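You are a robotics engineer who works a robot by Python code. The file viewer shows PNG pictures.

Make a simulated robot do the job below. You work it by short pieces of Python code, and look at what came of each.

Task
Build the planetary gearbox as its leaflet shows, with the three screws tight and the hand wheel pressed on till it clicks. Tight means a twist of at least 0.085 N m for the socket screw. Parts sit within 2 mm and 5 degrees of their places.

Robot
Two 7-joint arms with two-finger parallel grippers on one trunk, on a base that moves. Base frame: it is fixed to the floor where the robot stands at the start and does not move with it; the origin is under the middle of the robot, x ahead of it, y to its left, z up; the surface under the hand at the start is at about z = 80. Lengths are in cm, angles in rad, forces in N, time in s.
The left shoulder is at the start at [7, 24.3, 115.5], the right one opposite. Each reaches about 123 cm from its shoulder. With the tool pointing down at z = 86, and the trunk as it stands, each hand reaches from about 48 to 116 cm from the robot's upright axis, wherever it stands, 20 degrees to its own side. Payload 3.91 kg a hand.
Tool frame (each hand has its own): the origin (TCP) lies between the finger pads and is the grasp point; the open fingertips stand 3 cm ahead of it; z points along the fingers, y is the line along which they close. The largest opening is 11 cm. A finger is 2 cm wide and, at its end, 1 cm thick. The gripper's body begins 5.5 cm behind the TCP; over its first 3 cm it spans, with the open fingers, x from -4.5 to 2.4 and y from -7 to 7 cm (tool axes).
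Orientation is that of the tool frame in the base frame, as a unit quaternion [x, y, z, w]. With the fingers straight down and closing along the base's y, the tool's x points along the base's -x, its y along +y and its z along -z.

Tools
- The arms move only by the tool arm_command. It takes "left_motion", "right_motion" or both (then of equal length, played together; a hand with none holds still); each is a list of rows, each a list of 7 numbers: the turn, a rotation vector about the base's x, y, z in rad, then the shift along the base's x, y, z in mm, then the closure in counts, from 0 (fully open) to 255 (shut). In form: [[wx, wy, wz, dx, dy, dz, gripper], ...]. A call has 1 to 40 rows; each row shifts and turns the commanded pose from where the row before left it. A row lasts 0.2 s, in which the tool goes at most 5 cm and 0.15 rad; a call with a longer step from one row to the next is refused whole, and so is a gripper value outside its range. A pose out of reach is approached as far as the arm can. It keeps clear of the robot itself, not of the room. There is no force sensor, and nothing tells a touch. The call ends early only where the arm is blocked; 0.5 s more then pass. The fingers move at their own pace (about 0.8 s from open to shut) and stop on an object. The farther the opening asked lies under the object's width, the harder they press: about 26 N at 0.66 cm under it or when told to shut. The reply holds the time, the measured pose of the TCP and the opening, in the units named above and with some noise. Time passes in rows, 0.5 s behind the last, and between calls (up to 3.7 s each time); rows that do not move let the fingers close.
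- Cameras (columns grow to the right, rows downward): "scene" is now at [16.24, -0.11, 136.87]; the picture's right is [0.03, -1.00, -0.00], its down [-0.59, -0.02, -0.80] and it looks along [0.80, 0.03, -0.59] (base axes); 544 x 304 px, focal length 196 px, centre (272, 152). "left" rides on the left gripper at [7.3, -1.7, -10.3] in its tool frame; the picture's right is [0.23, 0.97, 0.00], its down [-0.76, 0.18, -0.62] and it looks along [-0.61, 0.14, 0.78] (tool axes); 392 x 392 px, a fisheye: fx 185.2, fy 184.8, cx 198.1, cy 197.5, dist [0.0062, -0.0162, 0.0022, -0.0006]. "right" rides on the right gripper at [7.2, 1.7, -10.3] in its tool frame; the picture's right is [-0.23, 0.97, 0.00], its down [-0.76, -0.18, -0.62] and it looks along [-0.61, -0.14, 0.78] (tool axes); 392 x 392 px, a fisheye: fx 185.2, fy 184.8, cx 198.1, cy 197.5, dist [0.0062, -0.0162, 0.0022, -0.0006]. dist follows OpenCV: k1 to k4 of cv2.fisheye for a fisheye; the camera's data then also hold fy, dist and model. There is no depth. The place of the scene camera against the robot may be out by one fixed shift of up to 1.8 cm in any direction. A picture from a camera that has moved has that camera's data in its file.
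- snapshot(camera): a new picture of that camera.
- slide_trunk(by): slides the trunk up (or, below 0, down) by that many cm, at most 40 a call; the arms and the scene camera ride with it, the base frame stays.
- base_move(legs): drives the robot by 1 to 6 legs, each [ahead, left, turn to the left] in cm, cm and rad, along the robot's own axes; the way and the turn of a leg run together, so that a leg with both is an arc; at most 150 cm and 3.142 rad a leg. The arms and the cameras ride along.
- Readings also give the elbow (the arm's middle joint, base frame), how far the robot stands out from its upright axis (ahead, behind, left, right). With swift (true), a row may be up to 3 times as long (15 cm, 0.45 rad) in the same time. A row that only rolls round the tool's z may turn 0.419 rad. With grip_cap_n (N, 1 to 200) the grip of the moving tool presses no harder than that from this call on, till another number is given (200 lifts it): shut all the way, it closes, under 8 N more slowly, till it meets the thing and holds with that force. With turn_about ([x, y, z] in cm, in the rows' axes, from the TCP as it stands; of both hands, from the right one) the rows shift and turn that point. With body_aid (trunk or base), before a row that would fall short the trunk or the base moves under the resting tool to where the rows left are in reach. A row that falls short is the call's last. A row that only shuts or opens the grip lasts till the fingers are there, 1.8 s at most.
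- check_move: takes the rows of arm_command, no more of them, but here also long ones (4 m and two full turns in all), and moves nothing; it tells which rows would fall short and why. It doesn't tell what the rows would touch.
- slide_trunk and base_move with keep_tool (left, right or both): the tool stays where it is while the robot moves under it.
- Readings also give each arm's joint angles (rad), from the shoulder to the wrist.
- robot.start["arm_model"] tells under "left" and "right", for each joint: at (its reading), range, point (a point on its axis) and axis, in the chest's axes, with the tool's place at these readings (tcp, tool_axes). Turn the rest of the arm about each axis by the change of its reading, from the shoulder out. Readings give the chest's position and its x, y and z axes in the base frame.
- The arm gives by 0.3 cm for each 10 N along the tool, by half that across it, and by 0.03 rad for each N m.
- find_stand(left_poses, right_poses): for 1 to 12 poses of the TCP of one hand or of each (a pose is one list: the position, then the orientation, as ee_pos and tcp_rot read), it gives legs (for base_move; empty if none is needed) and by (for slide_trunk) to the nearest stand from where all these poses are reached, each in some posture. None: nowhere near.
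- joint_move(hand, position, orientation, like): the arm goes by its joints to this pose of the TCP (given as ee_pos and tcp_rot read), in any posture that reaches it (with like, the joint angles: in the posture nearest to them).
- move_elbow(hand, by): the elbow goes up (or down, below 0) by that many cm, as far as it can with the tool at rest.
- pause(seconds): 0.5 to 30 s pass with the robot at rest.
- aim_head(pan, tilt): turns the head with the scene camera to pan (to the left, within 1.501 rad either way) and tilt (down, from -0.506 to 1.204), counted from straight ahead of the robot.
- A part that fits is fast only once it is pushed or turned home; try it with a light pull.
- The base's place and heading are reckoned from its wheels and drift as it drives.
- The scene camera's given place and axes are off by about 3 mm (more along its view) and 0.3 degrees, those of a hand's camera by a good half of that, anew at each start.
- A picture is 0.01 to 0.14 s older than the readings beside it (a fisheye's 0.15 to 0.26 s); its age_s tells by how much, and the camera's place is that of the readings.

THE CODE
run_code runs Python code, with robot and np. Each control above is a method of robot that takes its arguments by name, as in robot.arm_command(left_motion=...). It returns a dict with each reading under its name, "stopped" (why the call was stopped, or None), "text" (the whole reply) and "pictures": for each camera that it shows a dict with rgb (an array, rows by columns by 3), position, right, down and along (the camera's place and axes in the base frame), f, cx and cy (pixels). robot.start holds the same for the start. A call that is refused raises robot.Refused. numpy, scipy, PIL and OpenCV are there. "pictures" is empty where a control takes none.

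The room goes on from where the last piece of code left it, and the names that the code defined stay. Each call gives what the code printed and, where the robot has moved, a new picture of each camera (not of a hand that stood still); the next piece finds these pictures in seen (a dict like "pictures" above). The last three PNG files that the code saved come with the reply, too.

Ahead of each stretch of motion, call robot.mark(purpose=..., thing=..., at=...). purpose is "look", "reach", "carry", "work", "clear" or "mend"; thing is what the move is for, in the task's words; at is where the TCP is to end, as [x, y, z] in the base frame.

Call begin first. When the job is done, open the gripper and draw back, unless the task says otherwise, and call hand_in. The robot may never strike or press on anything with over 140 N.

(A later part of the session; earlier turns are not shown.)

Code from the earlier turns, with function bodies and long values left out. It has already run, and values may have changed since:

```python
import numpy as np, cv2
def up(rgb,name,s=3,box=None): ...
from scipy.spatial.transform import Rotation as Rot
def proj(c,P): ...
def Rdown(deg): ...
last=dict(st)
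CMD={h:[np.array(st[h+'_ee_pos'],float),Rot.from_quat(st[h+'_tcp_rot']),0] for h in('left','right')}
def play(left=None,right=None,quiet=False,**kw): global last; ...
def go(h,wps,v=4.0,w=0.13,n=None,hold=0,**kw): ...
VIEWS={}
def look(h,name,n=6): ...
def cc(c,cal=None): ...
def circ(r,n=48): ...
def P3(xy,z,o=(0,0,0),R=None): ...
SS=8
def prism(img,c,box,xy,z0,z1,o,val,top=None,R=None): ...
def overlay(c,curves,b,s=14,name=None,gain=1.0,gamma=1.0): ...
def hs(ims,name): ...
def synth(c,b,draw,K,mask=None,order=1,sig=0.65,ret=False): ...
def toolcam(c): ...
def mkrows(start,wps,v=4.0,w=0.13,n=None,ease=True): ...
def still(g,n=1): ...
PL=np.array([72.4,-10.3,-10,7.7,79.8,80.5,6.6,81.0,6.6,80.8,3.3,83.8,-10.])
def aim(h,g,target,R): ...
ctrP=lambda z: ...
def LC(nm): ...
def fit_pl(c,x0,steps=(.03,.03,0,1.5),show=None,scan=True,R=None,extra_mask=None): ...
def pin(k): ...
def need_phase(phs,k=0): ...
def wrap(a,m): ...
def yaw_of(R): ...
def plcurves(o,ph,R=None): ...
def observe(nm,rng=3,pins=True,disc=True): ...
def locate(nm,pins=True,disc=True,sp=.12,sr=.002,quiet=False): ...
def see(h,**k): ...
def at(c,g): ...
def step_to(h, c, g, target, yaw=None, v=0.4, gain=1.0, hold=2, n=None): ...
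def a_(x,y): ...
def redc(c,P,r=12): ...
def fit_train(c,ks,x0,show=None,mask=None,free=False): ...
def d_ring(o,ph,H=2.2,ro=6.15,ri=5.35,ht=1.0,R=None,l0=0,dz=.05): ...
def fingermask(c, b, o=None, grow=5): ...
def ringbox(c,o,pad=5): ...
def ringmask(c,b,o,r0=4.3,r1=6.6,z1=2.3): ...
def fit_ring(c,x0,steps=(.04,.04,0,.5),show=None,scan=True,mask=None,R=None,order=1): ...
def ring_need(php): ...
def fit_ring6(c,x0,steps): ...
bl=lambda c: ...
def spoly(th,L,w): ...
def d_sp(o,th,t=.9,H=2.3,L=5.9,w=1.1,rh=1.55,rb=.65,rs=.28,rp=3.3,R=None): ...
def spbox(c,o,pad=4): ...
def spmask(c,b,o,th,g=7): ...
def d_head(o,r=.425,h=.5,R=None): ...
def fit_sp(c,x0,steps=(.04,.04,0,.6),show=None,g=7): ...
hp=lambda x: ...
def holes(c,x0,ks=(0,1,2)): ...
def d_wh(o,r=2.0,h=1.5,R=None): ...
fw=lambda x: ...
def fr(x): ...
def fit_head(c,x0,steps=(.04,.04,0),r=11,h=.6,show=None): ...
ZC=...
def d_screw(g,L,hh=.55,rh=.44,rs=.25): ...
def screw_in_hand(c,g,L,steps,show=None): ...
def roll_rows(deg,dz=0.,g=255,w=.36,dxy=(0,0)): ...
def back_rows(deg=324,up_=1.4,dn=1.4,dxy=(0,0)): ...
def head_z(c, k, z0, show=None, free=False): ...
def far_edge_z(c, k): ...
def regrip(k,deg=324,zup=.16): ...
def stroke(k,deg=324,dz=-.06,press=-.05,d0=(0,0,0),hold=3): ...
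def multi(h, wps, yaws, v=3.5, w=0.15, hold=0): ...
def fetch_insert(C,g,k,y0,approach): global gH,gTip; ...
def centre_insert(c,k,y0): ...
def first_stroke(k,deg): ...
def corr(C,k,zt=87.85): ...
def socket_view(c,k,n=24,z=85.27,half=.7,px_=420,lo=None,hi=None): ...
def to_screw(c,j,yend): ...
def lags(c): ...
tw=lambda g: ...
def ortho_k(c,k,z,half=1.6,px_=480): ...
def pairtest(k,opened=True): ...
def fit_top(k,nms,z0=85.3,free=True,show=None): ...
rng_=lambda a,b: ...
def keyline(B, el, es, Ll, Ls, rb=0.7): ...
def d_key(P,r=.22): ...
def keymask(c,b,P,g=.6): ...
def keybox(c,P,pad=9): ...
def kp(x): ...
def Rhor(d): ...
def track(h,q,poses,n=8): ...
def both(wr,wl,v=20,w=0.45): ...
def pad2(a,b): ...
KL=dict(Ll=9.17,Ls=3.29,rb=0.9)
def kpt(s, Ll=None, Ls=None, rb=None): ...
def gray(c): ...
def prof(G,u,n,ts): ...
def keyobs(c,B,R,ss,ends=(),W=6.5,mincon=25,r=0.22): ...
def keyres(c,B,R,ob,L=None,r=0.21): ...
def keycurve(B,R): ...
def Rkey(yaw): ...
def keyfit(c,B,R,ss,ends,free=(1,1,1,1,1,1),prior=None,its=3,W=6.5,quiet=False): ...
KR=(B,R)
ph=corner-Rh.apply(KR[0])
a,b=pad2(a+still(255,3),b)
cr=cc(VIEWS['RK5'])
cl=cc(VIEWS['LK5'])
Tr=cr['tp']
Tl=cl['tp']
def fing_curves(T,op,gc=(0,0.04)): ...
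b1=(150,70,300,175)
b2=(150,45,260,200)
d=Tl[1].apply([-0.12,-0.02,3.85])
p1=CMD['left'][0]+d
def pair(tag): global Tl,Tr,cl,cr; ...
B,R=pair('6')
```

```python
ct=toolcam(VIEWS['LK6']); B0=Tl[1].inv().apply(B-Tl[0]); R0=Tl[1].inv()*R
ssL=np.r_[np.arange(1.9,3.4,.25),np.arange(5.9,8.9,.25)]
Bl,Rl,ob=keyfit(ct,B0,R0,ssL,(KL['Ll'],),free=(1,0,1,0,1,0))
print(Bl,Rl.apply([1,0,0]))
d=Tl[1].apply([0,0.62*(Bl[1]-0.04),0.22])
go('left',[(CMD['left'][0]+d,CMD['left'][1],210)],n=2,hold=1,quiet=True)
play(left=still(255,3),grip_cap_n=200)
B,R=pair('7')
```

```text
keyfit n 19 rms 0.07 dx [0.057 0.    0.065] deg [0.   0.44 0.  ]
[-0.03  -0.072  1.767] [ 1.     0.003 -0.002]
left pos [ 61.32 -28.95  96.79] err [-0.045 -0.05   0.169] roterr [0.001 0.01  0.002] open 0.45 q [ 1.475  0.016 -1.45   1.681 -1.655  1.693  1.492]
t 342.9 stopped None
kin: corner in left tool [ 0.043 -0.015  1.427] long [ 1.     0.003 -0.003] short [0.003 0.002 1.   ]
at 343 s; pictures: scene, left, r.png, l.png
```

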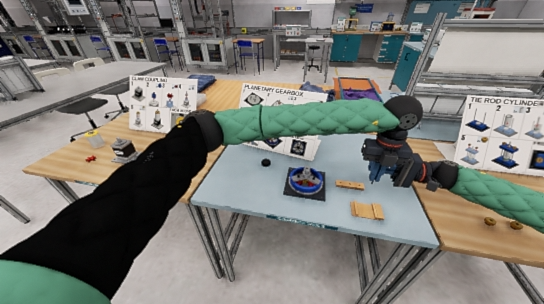

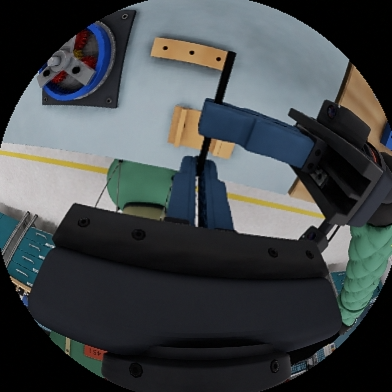

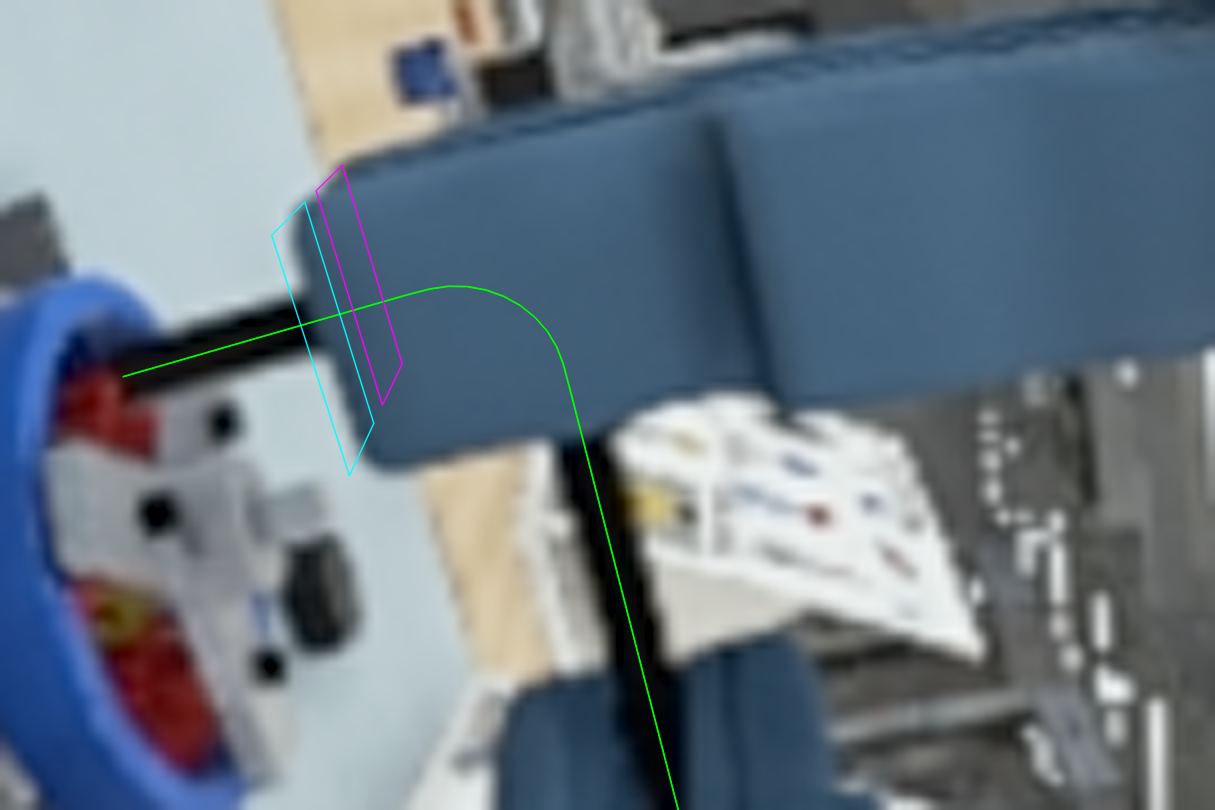

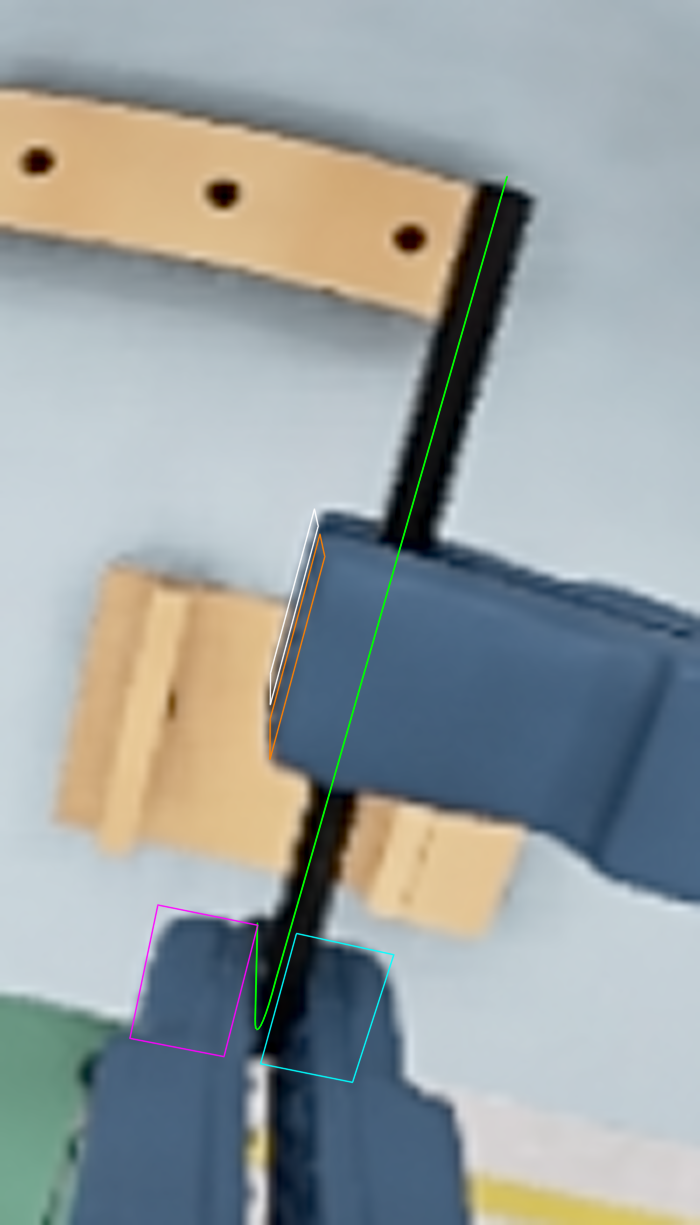

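```python
HO={'left':[CMD['left'][0].copy(),CMD['left'][1]],'right':[CMD['right'][0].copy(),CMD['right'][1]]}
robot.mark(purpose='clear',thing='hex key (right hand lets go)',at=np.round(CMD['right'][0],1).tolist())
play(right=still(200,1))
B,R=pair('8')
```

```text
right pos [ 65.78 -31.79  95.31] err [ 0.13   0.121 -0.075] roterr [-0.005 -0.007  0.   ] open 2.37 q [ 0.667  1.307 -0.915  1.983 -0.166  0.787  2.955]
t 343.7 stopped None
kin: corner in left tool [ 0.076 -0.172  1.408] long [ 1.     0.004 -0.006] short [0.006 0.    1.   ]
at 344 s; pictures: scene, right, r.png, l.png
```

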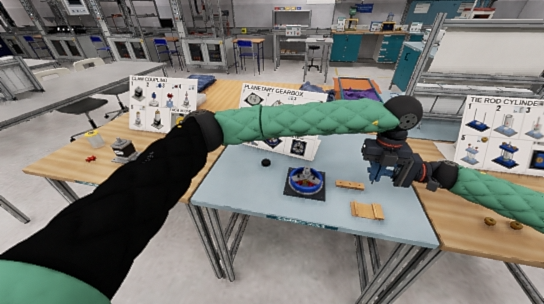

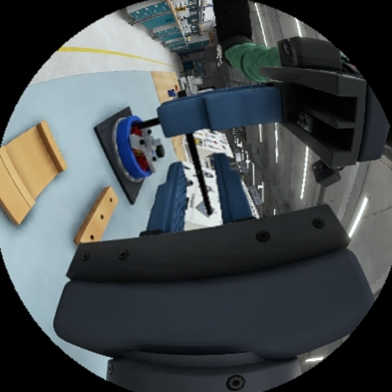

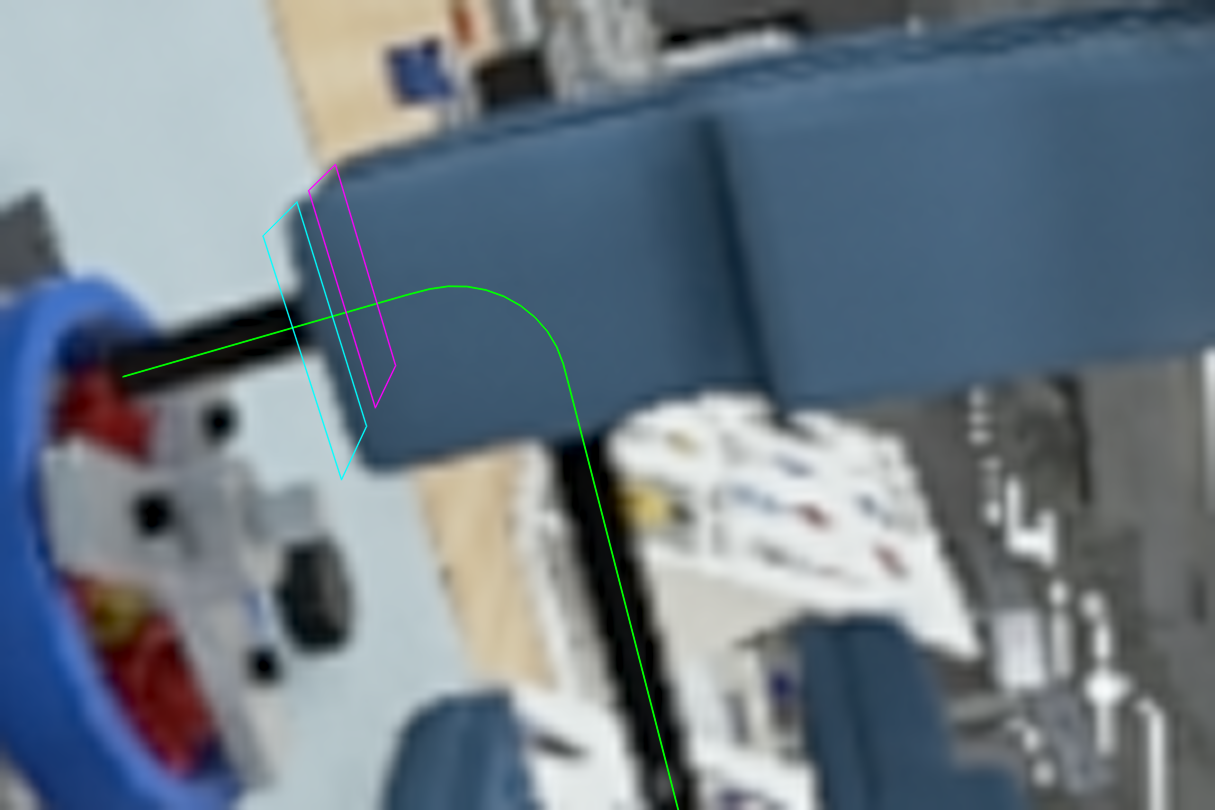

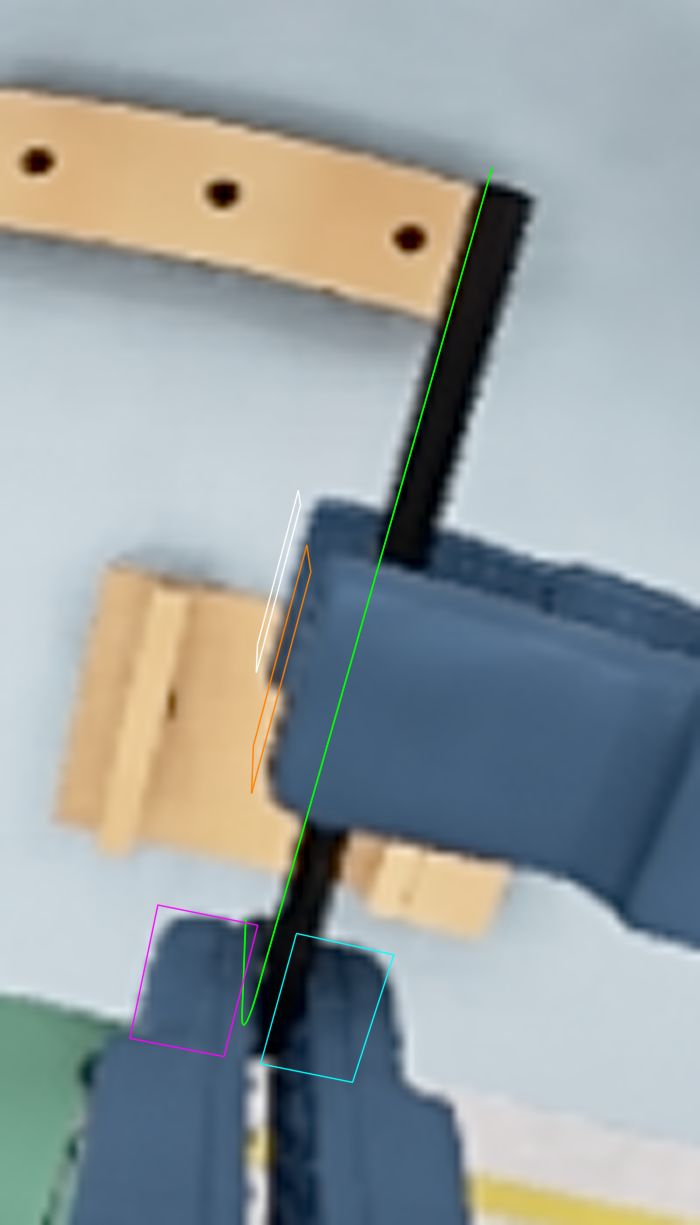

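```python
ct=toolcam(VIEWS['LK8'])
Bl,Rl,ob=keyfit(ct,np.array([0,0.04,1.52]),Rot.from_matrix(np.c_[[1,0,0],[0,0,1],[0,-1,0]]),np.r_[np.arange(1.4,2.9,.25),np.arange(5.9,8.9,.25)],(KL['Ll'],),free=(1,0,1,0,1,0))
print(Bl,Rl.apply([1,0,0])); KLf=[Bl,Rl]
TIP=Bl+Rl.apply([0,KL['Ls'],0]); print('tip',TIP)
ZH={0:85.23,1:85.28,2:85.23}
k=2; Rk=Rdown(178)
tgt=np.r_[pin(k)[:2],ZH[k]+0.8]-Rk.apply(TIP)
robot.mark(purpose='carry',thing='hex key to the right-hand screw',at=np.round(tgt,1).tolist())
p0=CMD['left'][0]
go('left',[(p0+[0.6,3.0,0],Rdown(171),255,1.5),(tgt+[-1.0,-2.0,2.2],Rdown(177),255),(tgt,Rk,255,1.5)],v=3,hold=3)
c=see('left',pins=False); print('tip',at(c,TIP),'target',pin(k))
look('right','RK9'); up(VIEWS['RK9']['rgb'],'r.png',10,box=(110,100,190,180)); up(c['rgb'],'l.png',3)
```

```text
keyfit n 18 rms 0.08 dx [-0.05   0.    -0.051] deg [ 0.  -0.2  0. ]
[-0.05   0.091  1.52 ] [ 1.    -0.004  0.   ]
tip [-0.05   0.091  4.849]
left pos [ 70.46 -12.52  91.04] err [-0.167  0.173  0.161] roterr [0.002 0.004 0.001] open 0.45 q [ 1.421  0.3   -1.477  1.747 -1.709  1.639  1.4  ]
t 346.4 stopped None
locate L188 d [-0.029  0.177  0.044] [0.261 0.248 0.14 ] n 70 3 rms 0.071 tcp [ 70.542 -12.435  91.04 ] tilt [-0.002  0.003] yaw 177.9
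tip [ 70.474 -12.535  86.192] target [ 70.574 -12.782]
at 346 s; pictures: scene, left, r.png, l.png
```

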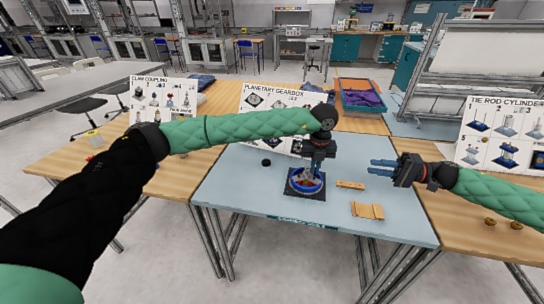

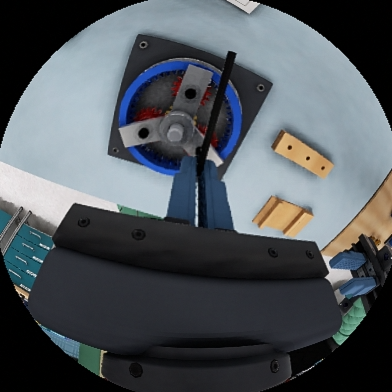

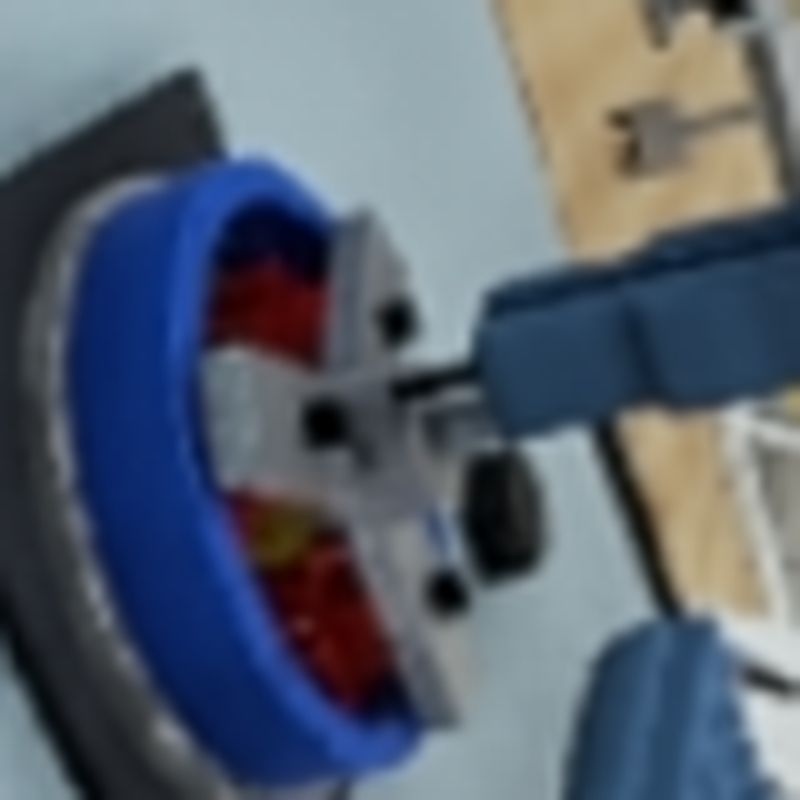

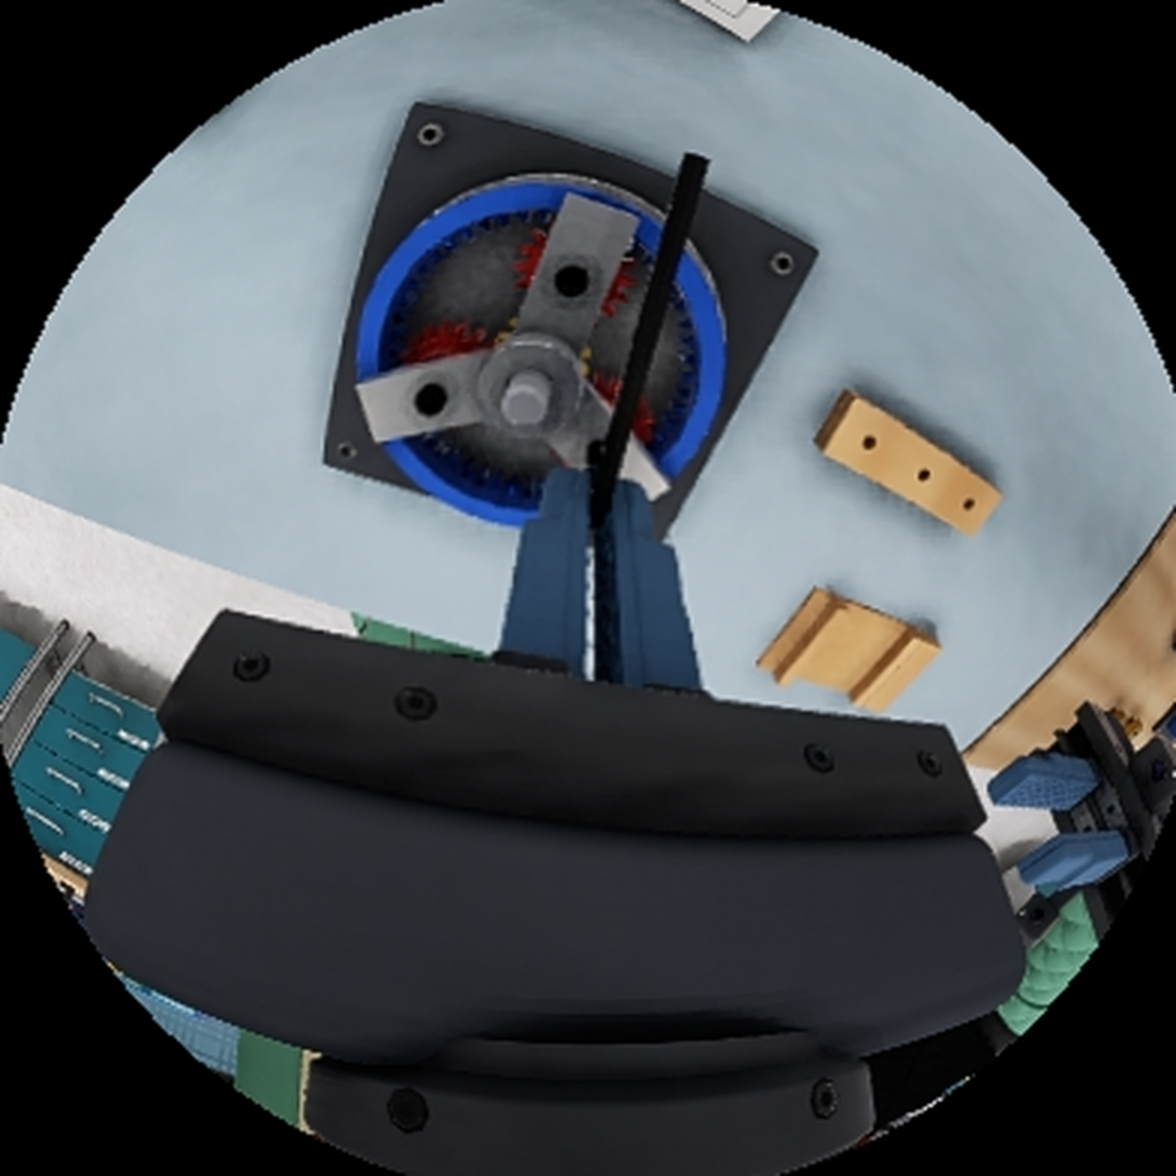

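```python
def headc(k): return [P3(circ(.425),ZH[k],np.r_[pin(k)[:2],0]),P3(circ(.425),ZC,np.r_[pin(k)[:2],0])]
T=c['tp']; B=T[0]+T[1].apply(KLf[0]); R=T[1]*KLf[1]
overlay(c,[keycurve(B,R)]+headc(0)+headc(1)+headc(2),(125,75,240,185),s=9,name='l.png',gamma=0.6)
cr=cc(VIEWS['RK9'])
overlay(cr,[keycurve(B,R)]+headc(0)+headc(1)+headc(2),(130,120,175,170),s=22,name='r.png',gamma=0.7)
import dis
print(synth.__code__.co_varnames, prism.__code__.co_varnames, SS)
```

```text
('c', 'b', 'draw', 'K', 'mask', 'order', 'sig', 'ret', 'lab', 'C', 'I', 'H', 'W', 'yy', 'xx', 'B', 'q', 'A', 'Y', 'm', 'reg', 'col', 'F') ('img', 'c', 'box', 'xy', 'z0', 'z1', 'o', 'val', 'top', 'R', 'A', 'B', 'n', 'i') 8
at 346 s; pictures: l.png, r.png
```

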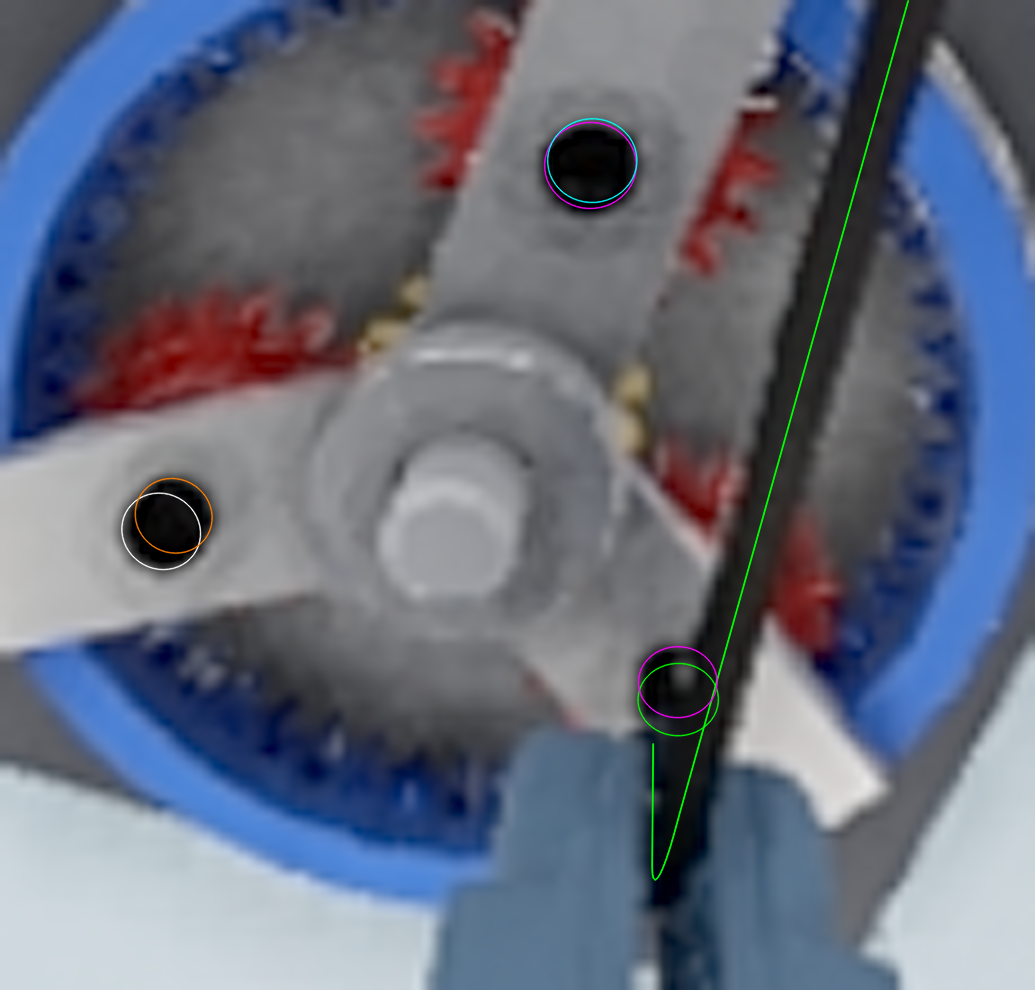

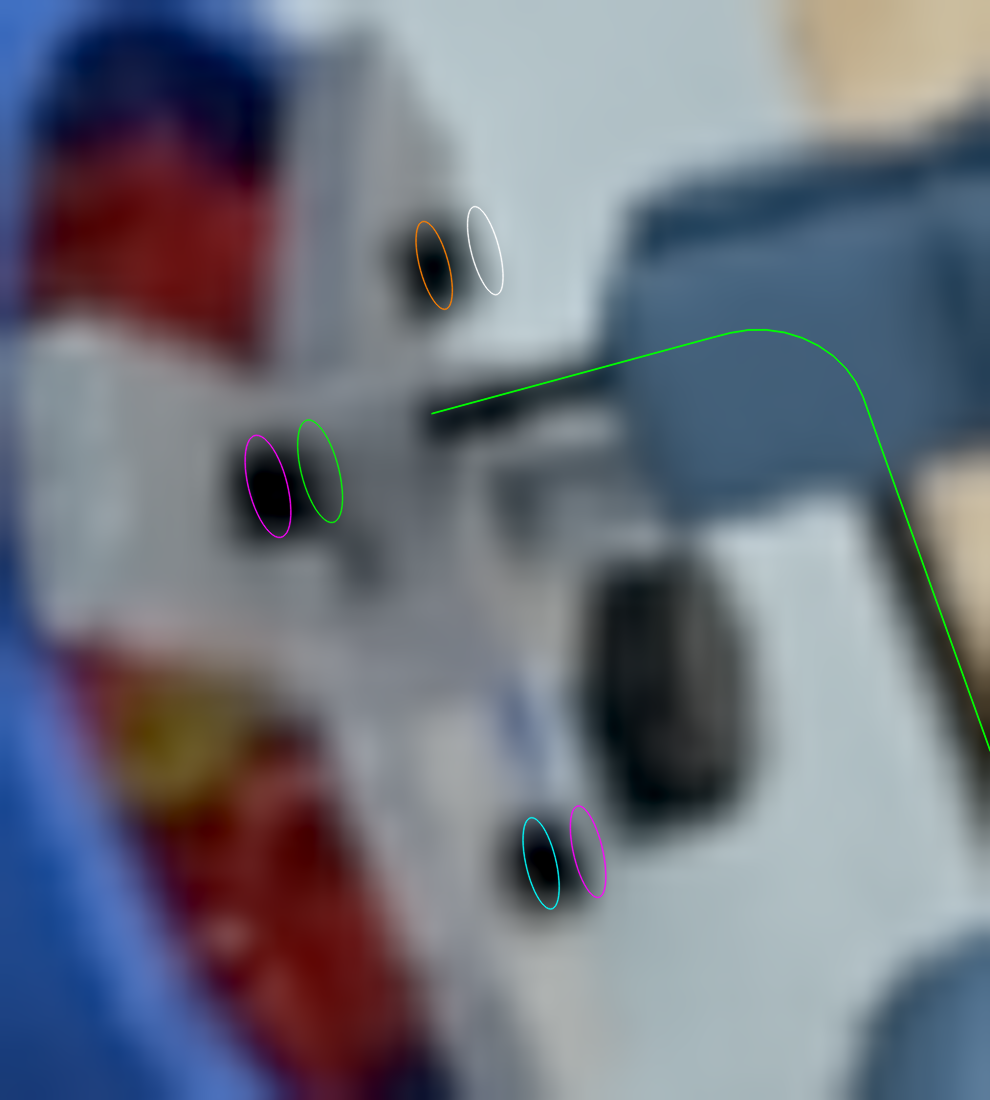

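```python
def sil(c,pts_list,b,shift,ss=8,sig=0.7):
    W=(b[2]-b[0])*ss; H=(b[3]-b[1])*ss; im=np.zeros((H,W),np.uint8)
    for P in pts_list:
        uv=(proj(c,P)+shift-np.array(b[:2])+0.5)*ss-0.5
        cv2.fillConvexPoly(im,cv2.convexHull(np.round(uv*16).astype(np.int32)),255,cv2.LINE_AA,4)
    f=cv2.GaussianBlur(im.astype(np.float32)/255,(0,0),sig*ss)
    return cv2.resize(f,(b[2]-b[0],b[3]-b[1]),interpolation=cv2.INTER_AREA)
def blobfit(c,pts_list,shift0=(0,0),pad=3,sig=0.6,roi=None,quiet=True):
    uv=proj(c,np.vstack(pts_list) if roi is None else roi)+shift0
    b=(int(uv[:,0].min()-pad),int(uv[:,1].min()-pad),int(uv[:,0].max()+pad+2),int(uv[:,1].max()+pad+2))
    G=gray(c)[b[1]:b[3],b[0]:b[2]]; yy,xx=np.mgrid[:G.shape[0],:G.shape[1]]
    wt=cv2.GaussianBlur(cv2.dilate((sil(c,pts_list if roi is None else [roi],b,np.array(shift0))>0.3).astype(np.float32),np.ones((3,3))),(0,0),0.8)
    def f(s):
        C=sil(c,pts_list,b,s,sig=sig); A=np.stack([1-C,(1-C)*xx,(1-C)*yy,C],-1).reshape(-1,4)*wt.reshape(-1,1); Y=(G*wt).ravel()
        return A@np.linalg.lstsq(A,Y,rcond=None)[0]-Y
    s=np.array(shift0,float)
    for it in range(6):
        r=f(s); J=np.stack([(f(s+e*.15)-f(s-e*.15))/.3 for e in np.eye(2)],1); s=s-np.clip(np.linalg.solve(J.T@J+1e-3*np.eye(2),J.T@r),-.5,.5)
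    return s
def legpts(B,R,s0,s1,r=0.215):
    a=np.linspace(0,2*np.pi,16); ring=np.c_[r*np.cos(a),np.zeros(16),r*np.sin(a)]
    return B+R.apply(np.r_[ring+[0,s0,0],ring+[0,s1,0]])
for k_ in range(3):
    print(k_,'right',blobfit(cr,[np.vstack(headc(k_))],(-1,0.3)),'left',blobfit(c,[np.vstack(headc(k_))]) if k_<2 else '')
print('key',blobfit(cr,[legpts(B,R,0.8,KL['Ls'])],(-0.5,0.3),roi=legpts(B,R,2.3,KL['Ls'])))
P0=np.r_[pin(2)[:2],86]; print('px per cm', [np.round((proj(cr,P0+e*.1)-proj(cr,P0))*10,2) for e in np.eye(3)])
```

```text
0 right [-0.982  0.402] left [-0.156  0.456]
1 right [-1.236  0.479] left [0.056 0.096]
2 right [-0.826  0.621] left 
key [-0.315  0.582]
px per cm [array([2.09, 4.69]), array([ 1.  , -2.89]), array([ 5.27, -1.49])]
at 346 s; pictures: none, as the robot has not moved
```

```python
TIP=np.array([-0.03,0.08,4.78])
def lsee(k,show=False,quiet=False):
    c=see('left',pins=False,quiet=True); t=at(c,TIP); T=c['tp']
    sh=[]
    for k_ in range(3):
        if k_!=k: sh.append(np.round(blobfit(c,[np.vstack(headc(k_))]),2).tolist())
    ct=toolcam(VIEWS[c['name']]) if 'name' in c else None
    Bl,Rl,ob=keyfit(ct,KLf[0],KLf[1],np.arange(1.6,8.9,.3),(KL['Ll'],),free=(1,0,1,0,1,0),quiet=True,W=8)
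    tw=np.degrees(np.arctan2(*Rl.apply([1,0,0])[[1,0]]))
    if not quiet: print('%s tip-axis %s above head %.3f | cmd-act %s | yaw %.1f cmd %.1f | twist %.2f corner %s n%d | open %.2f heads %s'%(c['name'],np.round(t[:2]-pin(k)[:2],3),t[2]-ZH[k],np.round(CMD['left'][0]-T[0],2),yaw_of(T[1])%360,yaw_of(CMD['left'][1])%360,tw,np.round(Bl[:2],2),len(ob),last['left_opening'],sh))
    c['tw']=tw; c['tip']=t
    return c
def rsee(c,k,show=True):
    cr=cc(snapv('right')); T=c['tp']; R=T[1]*KLf[1]; B=at(c,TIP)-R.apply([0,KL['Ls'],0])
    sh=[blobfit(cr,[np.vstack(headc(k_))],(-1,0.5)) for k_ in range(3)]
    print('right heads',np.round(sh,2).tolist())
    if show:
        s0=np.mean([sh[i] for i in range(3) if i!=k],0); c2=dict(cr); c2['cx']=cr['cx']+s0[0]; c2['cy']=cr['cy']+s0[1]
        u=proj(c2,np.r_[pin(k)[:2],86]).astype(int); bb=(u[0]-14,u[1]-12,u[0]+16,u[1]+12)
        hs([overlay(c2,[],bb,s=28,gamma=0.7),overlay(c2,[keycurve(B,R)]+headc(k),bb,s=28,gamma=0.7)],'r.png')
    return cr
def snapv(h):
    look(h,'tmp'+h,n=8); return VIEWS['tmp'+h]
print('name' in c)
k=2
robot.mark(purpose='work',thing='hex key into the right-hand screw',at=np.round(np.r_[pin(k)[:2],ZH[k]+4.5],1).tolist())
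t=at(c,TIP); d=np.r_[0.7*(pin(k)[:2]-t[:2]),ZH[k]+0.3-t[2]]
go('left',[(CMD['left'][0]+d,CMD['left'][1],255)],n=3,hold=3,quiet=True)
c=lsee(k); cr=rsee(c,k)
```

```text
True
L189 tip-axis [0.01  0.014] above head 0.296 | cmd-act [ 0.05 -0.19 -0.16] | yaw 178.0 cmd 178.0 | twist -0.13 corner [-0.07  0.1 ] n21 | open 0.45 heads [[-0.04, 0.24], [0.02, 0.18]]
right heads [[-1.02, 0.37], [-1.31, 0.43], [-0.82, 0.58]]
at 348 s; pictures: scene, left, r.png
```

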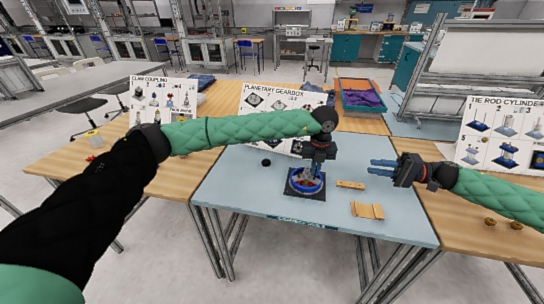

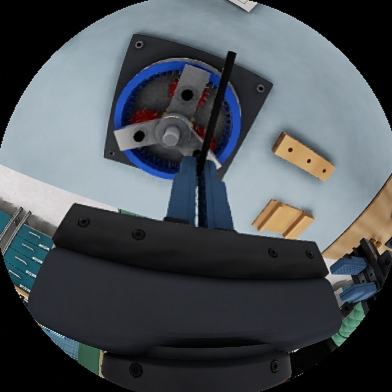

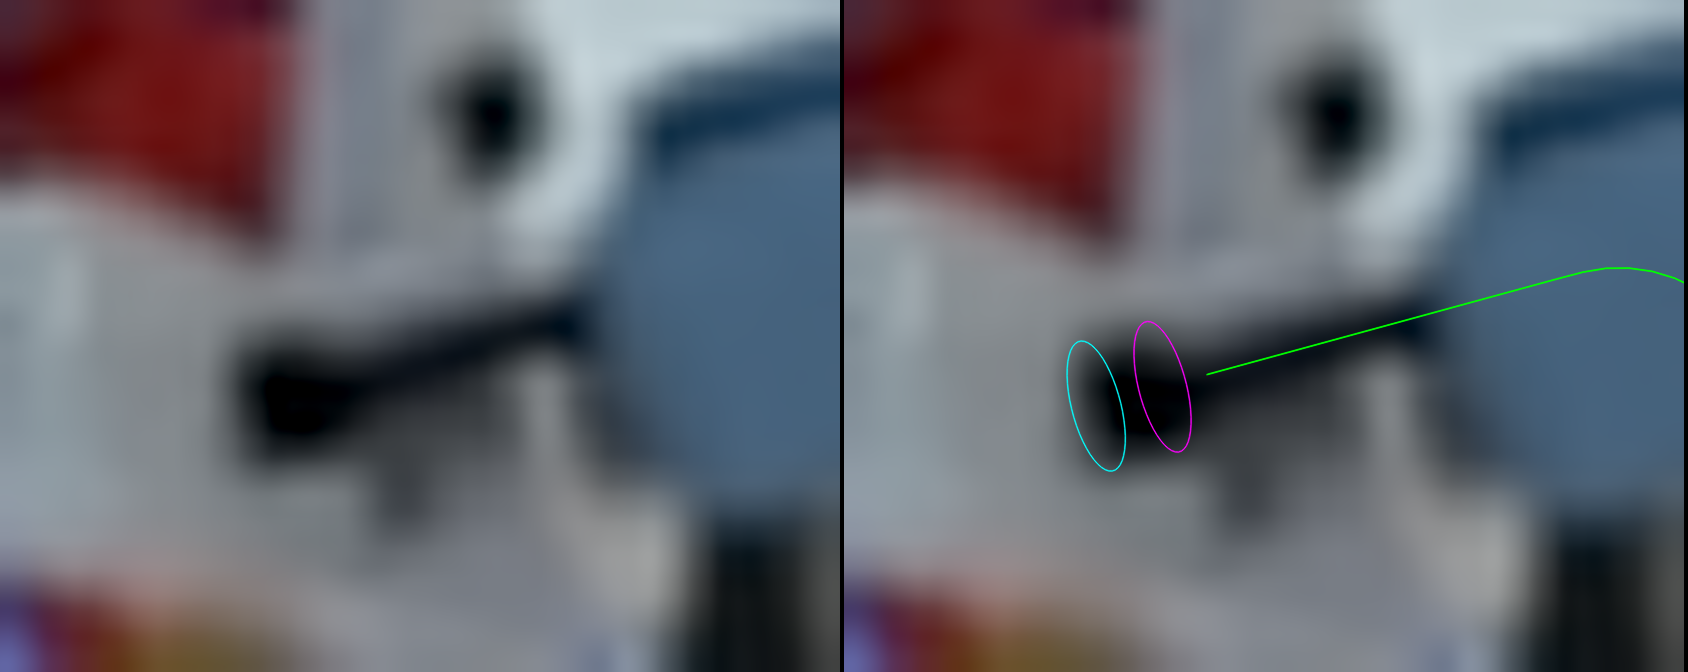

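```python
go('left',[(CMD['left'][0]+[0,0,-0.52],CMD['left'][1],255)],n=3,hold=3,quiet=True)
c=lsee(k); cr=rsee(c,k)
```

```text
L190 tip-axis [ 0.01  -0.013] above head -0.043 | cmd-act [ 0.03 -0.16 -0.34] | yaw 177.9 cmd 178.0 | twist -0.13 corner [-0.07  0.1 ] n21 | open 0.45 heads [[-0.11, 0.43], [0.09, 0.1]]
right heads [[-0.99, 0.37], [-1.34, 0.45], [-0.82, 0.63]]
at 349 s; pictures: scene, left, r.png
```

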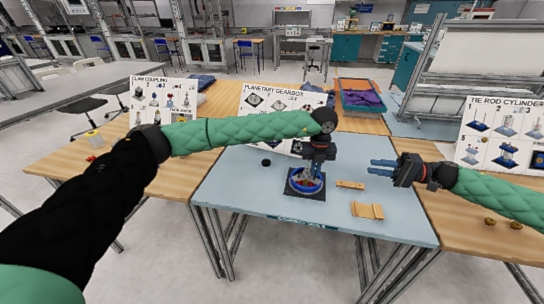

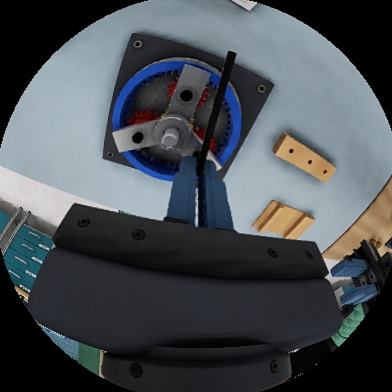

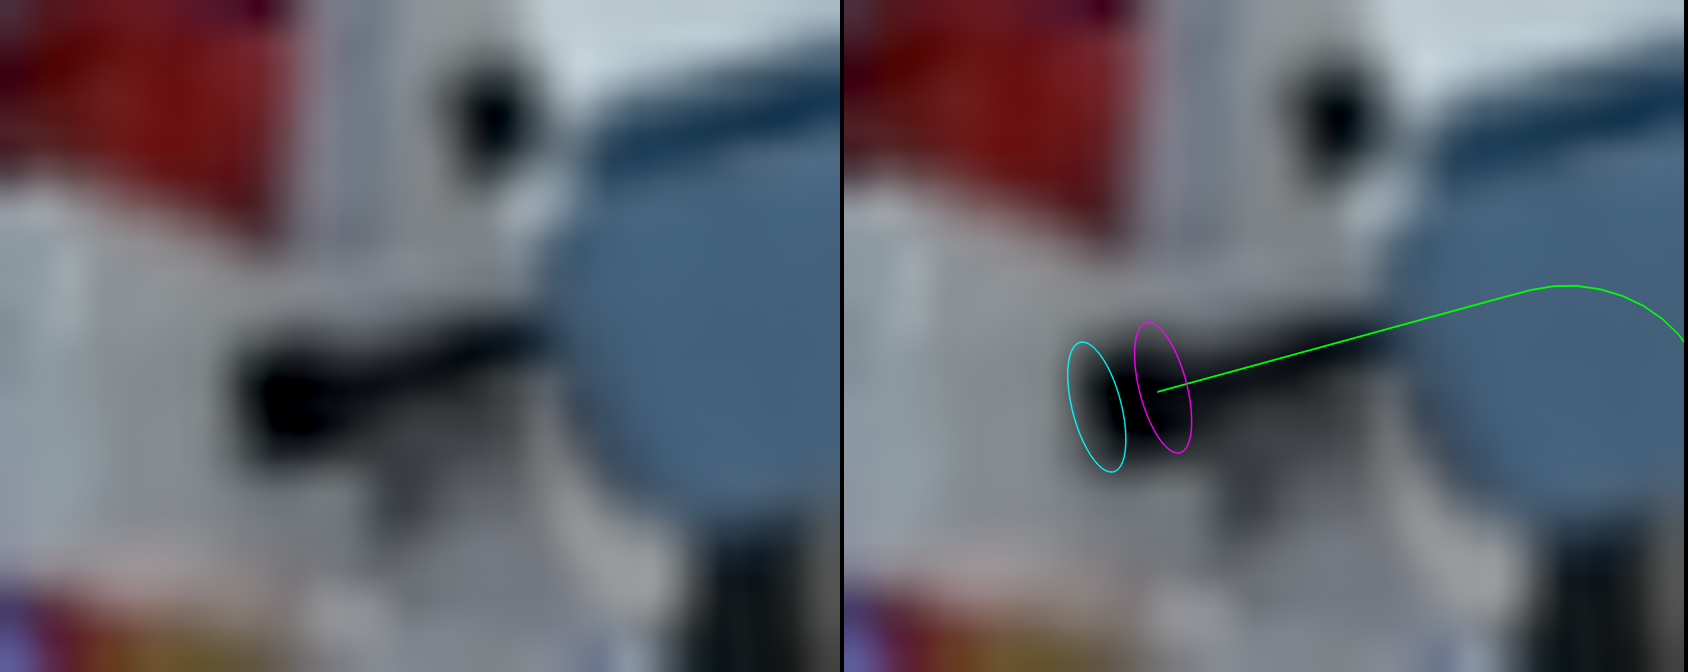

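```python
def turn(deg,dz=0.0,dxy=(0,0),n=None,hold=2,w=0.10):
    p,R0,g=CMD['left']; y0=yaw_of(R0); m=max(1,int(np.ceil(abs(deg)/30))); W=[]
    for i in range(1,m+1):
        R1=Rdown(y0+deg*i/m); W.append((p+R0.apply(TIP)-R1.apply(TIP)+np.r_[dxy,dz]*i/m,R1,255))
    rows=mkrows(CMD['left'],W,v=1,w=w,n=n,ease=False)+still(255,hold)
    play(left=rows,quiet=True)
robot.mark(purpose='work',thing='tighten the right-hand screw with the hex key',at=np.round(CMD['left'][0],1).tolist())
for i in range(4):
    turn(-16,n=3,hold=1)
    c=lsee(k)
    if c['tip'][2]-ZH[k]<-0.14 or abs(c['tw'])>2: break
```

```text
L191 tip-axis [ 0.012 -0.007] above head -0.202 | cmd-act [ 0.03 -0.17 -0.18] | yaw 164.6 cmd 162.0 | twist -0.06 corner [-0.07  0.1 ] n15 | open 0.45 heads [[-0.15, 0.41], [0.13, 0.08]]
at 350 s; pictures: scene, left
```

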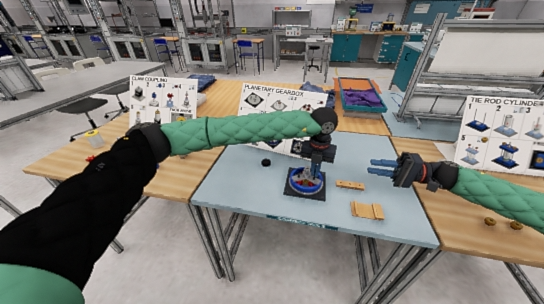

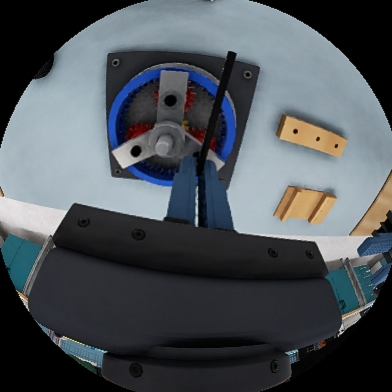

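```python
c=lsee(k)
turn(0,dz=-0.25,n=2,hold=3); c=lsee(k)
turn(-10,n=2,hold=3); c=lsee(k)
```

```text
L192 tip-axis [ 0.012 -0.006] above head -0.202 | cmd-act [ 0.03 -0.17 -0.18] | yaw 164.6 cmd 162.0 | twist -0.06 corner [-0.07  0.1 ] n16 | open 0.45 heads [[-0.15, 0.41], [0.13, 0.08]]
L193 tip-axis [ 0.018 -0.02 ] above head -0.313 | cmd-act [ 0.05 -0.13 -0.32] | yaw 162.0 cmd 162.0 | twist -0.12 corner [-0.07  0.11] n17 | open 0.45 heads [[-0.06, 0.18], [0.25, 0.05]]
L194 tip-axis [ 0.029 -0.04 ] above head -0.309 | cmd-act [ 0.01 -0.14 -0.32] | yaw 152.5 cmd 152.0 | twist -4.65 corner [-0.08  0.1 ] n15 | open 0.46 heads [[-0.13, 0.32], [0.17, -0.03]]
at 352 s; pictures: scene, left
```

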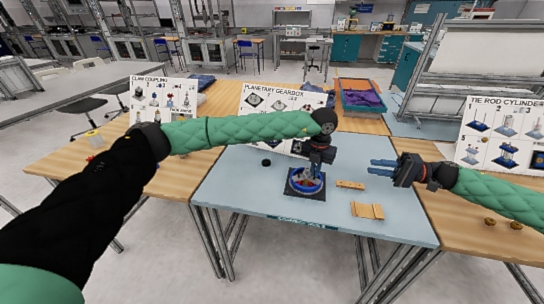

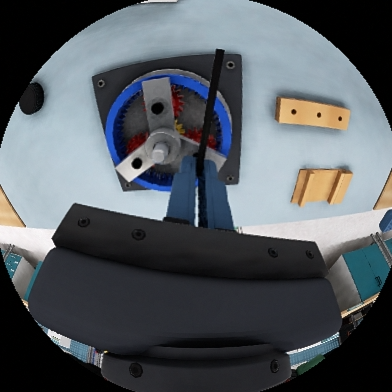

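```python
turn(-8,n=2,hold=3); c=lsee(k)
print('key yaw',yaw_of(c['tp'][1])-c['tw'], last['left_joint angles'])
up(c['rgb'],'l.png',7,box=(140,40,270,240))
```

```text
L195 tip-axis [ 0.036 -0.002] above head -0.318 | cmd-act [ 0.03 -0.17 -0.31] | yaw 144.9 cmd 144.0 | twist -8.72 corner [-0.05  0.12] n13 | open 0.53 heads [[-0.17, 0.34], [0.12, -0.01]]
key yaw -206.42224212464228 [1.428, 0.297, -1.511, 1.738, -1.709, 1.606, 0.82]
at 353 s; pictures: scene, left, l.png
```

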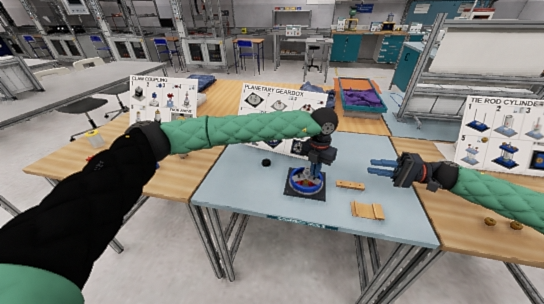

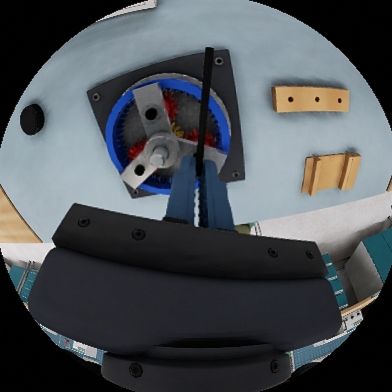

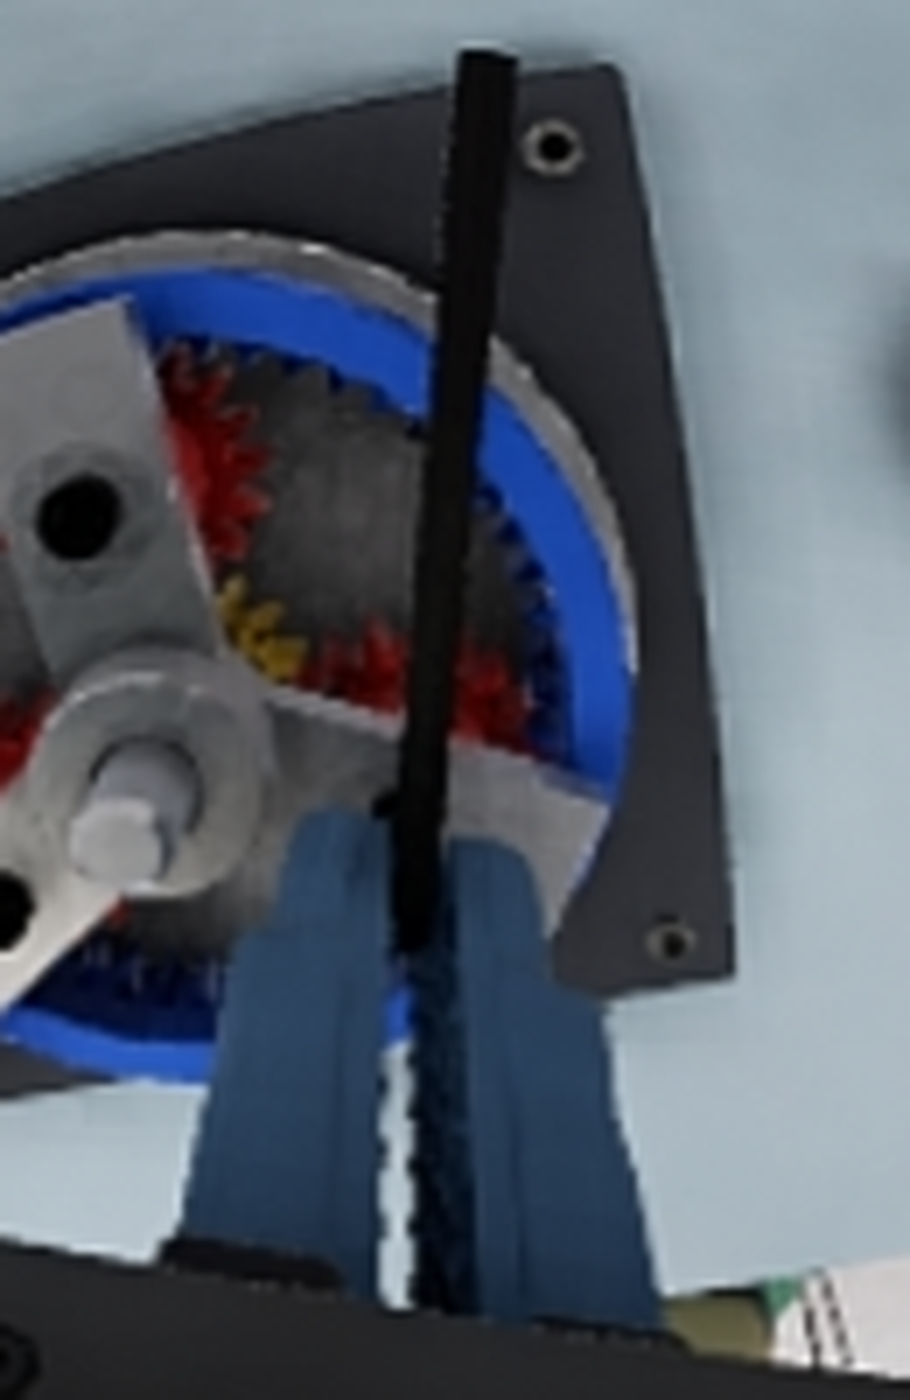

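```python
robot.mark(purpose='clear',thing='hex key out of the right-hand screw',at=np.round(CMD['left'][0]+[0,0,1.9],1).tolist())
def out_and_over(k_to,unw,yaw_to,off):
    p,R0,g=CMD['left']; y0=yaw_of(R0); R1=Rdown(y0+unw); tip=p+R0.apply(TIP)
    Rk=Rdown(yaw_to); tgt=np.r_[pin(k_to)[:2],ZH[k_to]+0.35]-Rk.apply(TIP)+off
    r1=mkrows(CMD['left'],[(tip-R1.apply(TIP)+[0,0,0.12],R1,255)],n=2,ease=False)+still(255,1)
    play(left=r1,quiet=True)
    p=CMD['left'][0]
    robot.mark(purpose='carry',thing='hex key to the next screw',at=np.round(tgt,1).tolist())
    dy=wrap(yaw_to-(y0+unw))
    mid=(p+tgt)/2; mid[2]=p[2]+2.2; o=mid[:2]-PL[:2]; mid[:2]+=o/np.linalg.norm(o)*0.8
    go('left',[(p+[0,0,1.0],R1,255,0.6),(mid,Rdown(y0+unw+dy*.55),255),(tgt+[0,0,0.9],Rk,255),(tgt,Rk,255,0.6)],v=1.5,hold=3,quiet=True)
out_and_over(1,10,178,np.array([0.03,-0.1,-0.16]))
k=1; c=lsee(k); cr=rsee(c,k)
```

```text
Traceback (most recent call last):
  File "code121", line 12, in <module>
    out_and_over(1,10,178,np.array([0.03,-0.1,-0.16]))
    ~~~~~~~~~~~~^^^^^^^^^^^^^^^^^^^^^^^^^^^^^^^^^^^^^^
  File "code121", line 9, in out_and_over
    dy=wrap(yaw_to-(y0+unw))
TypeError: wrap() missing 1 required positional argument: 'm'
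at 354 s; pictures: scene, left
```

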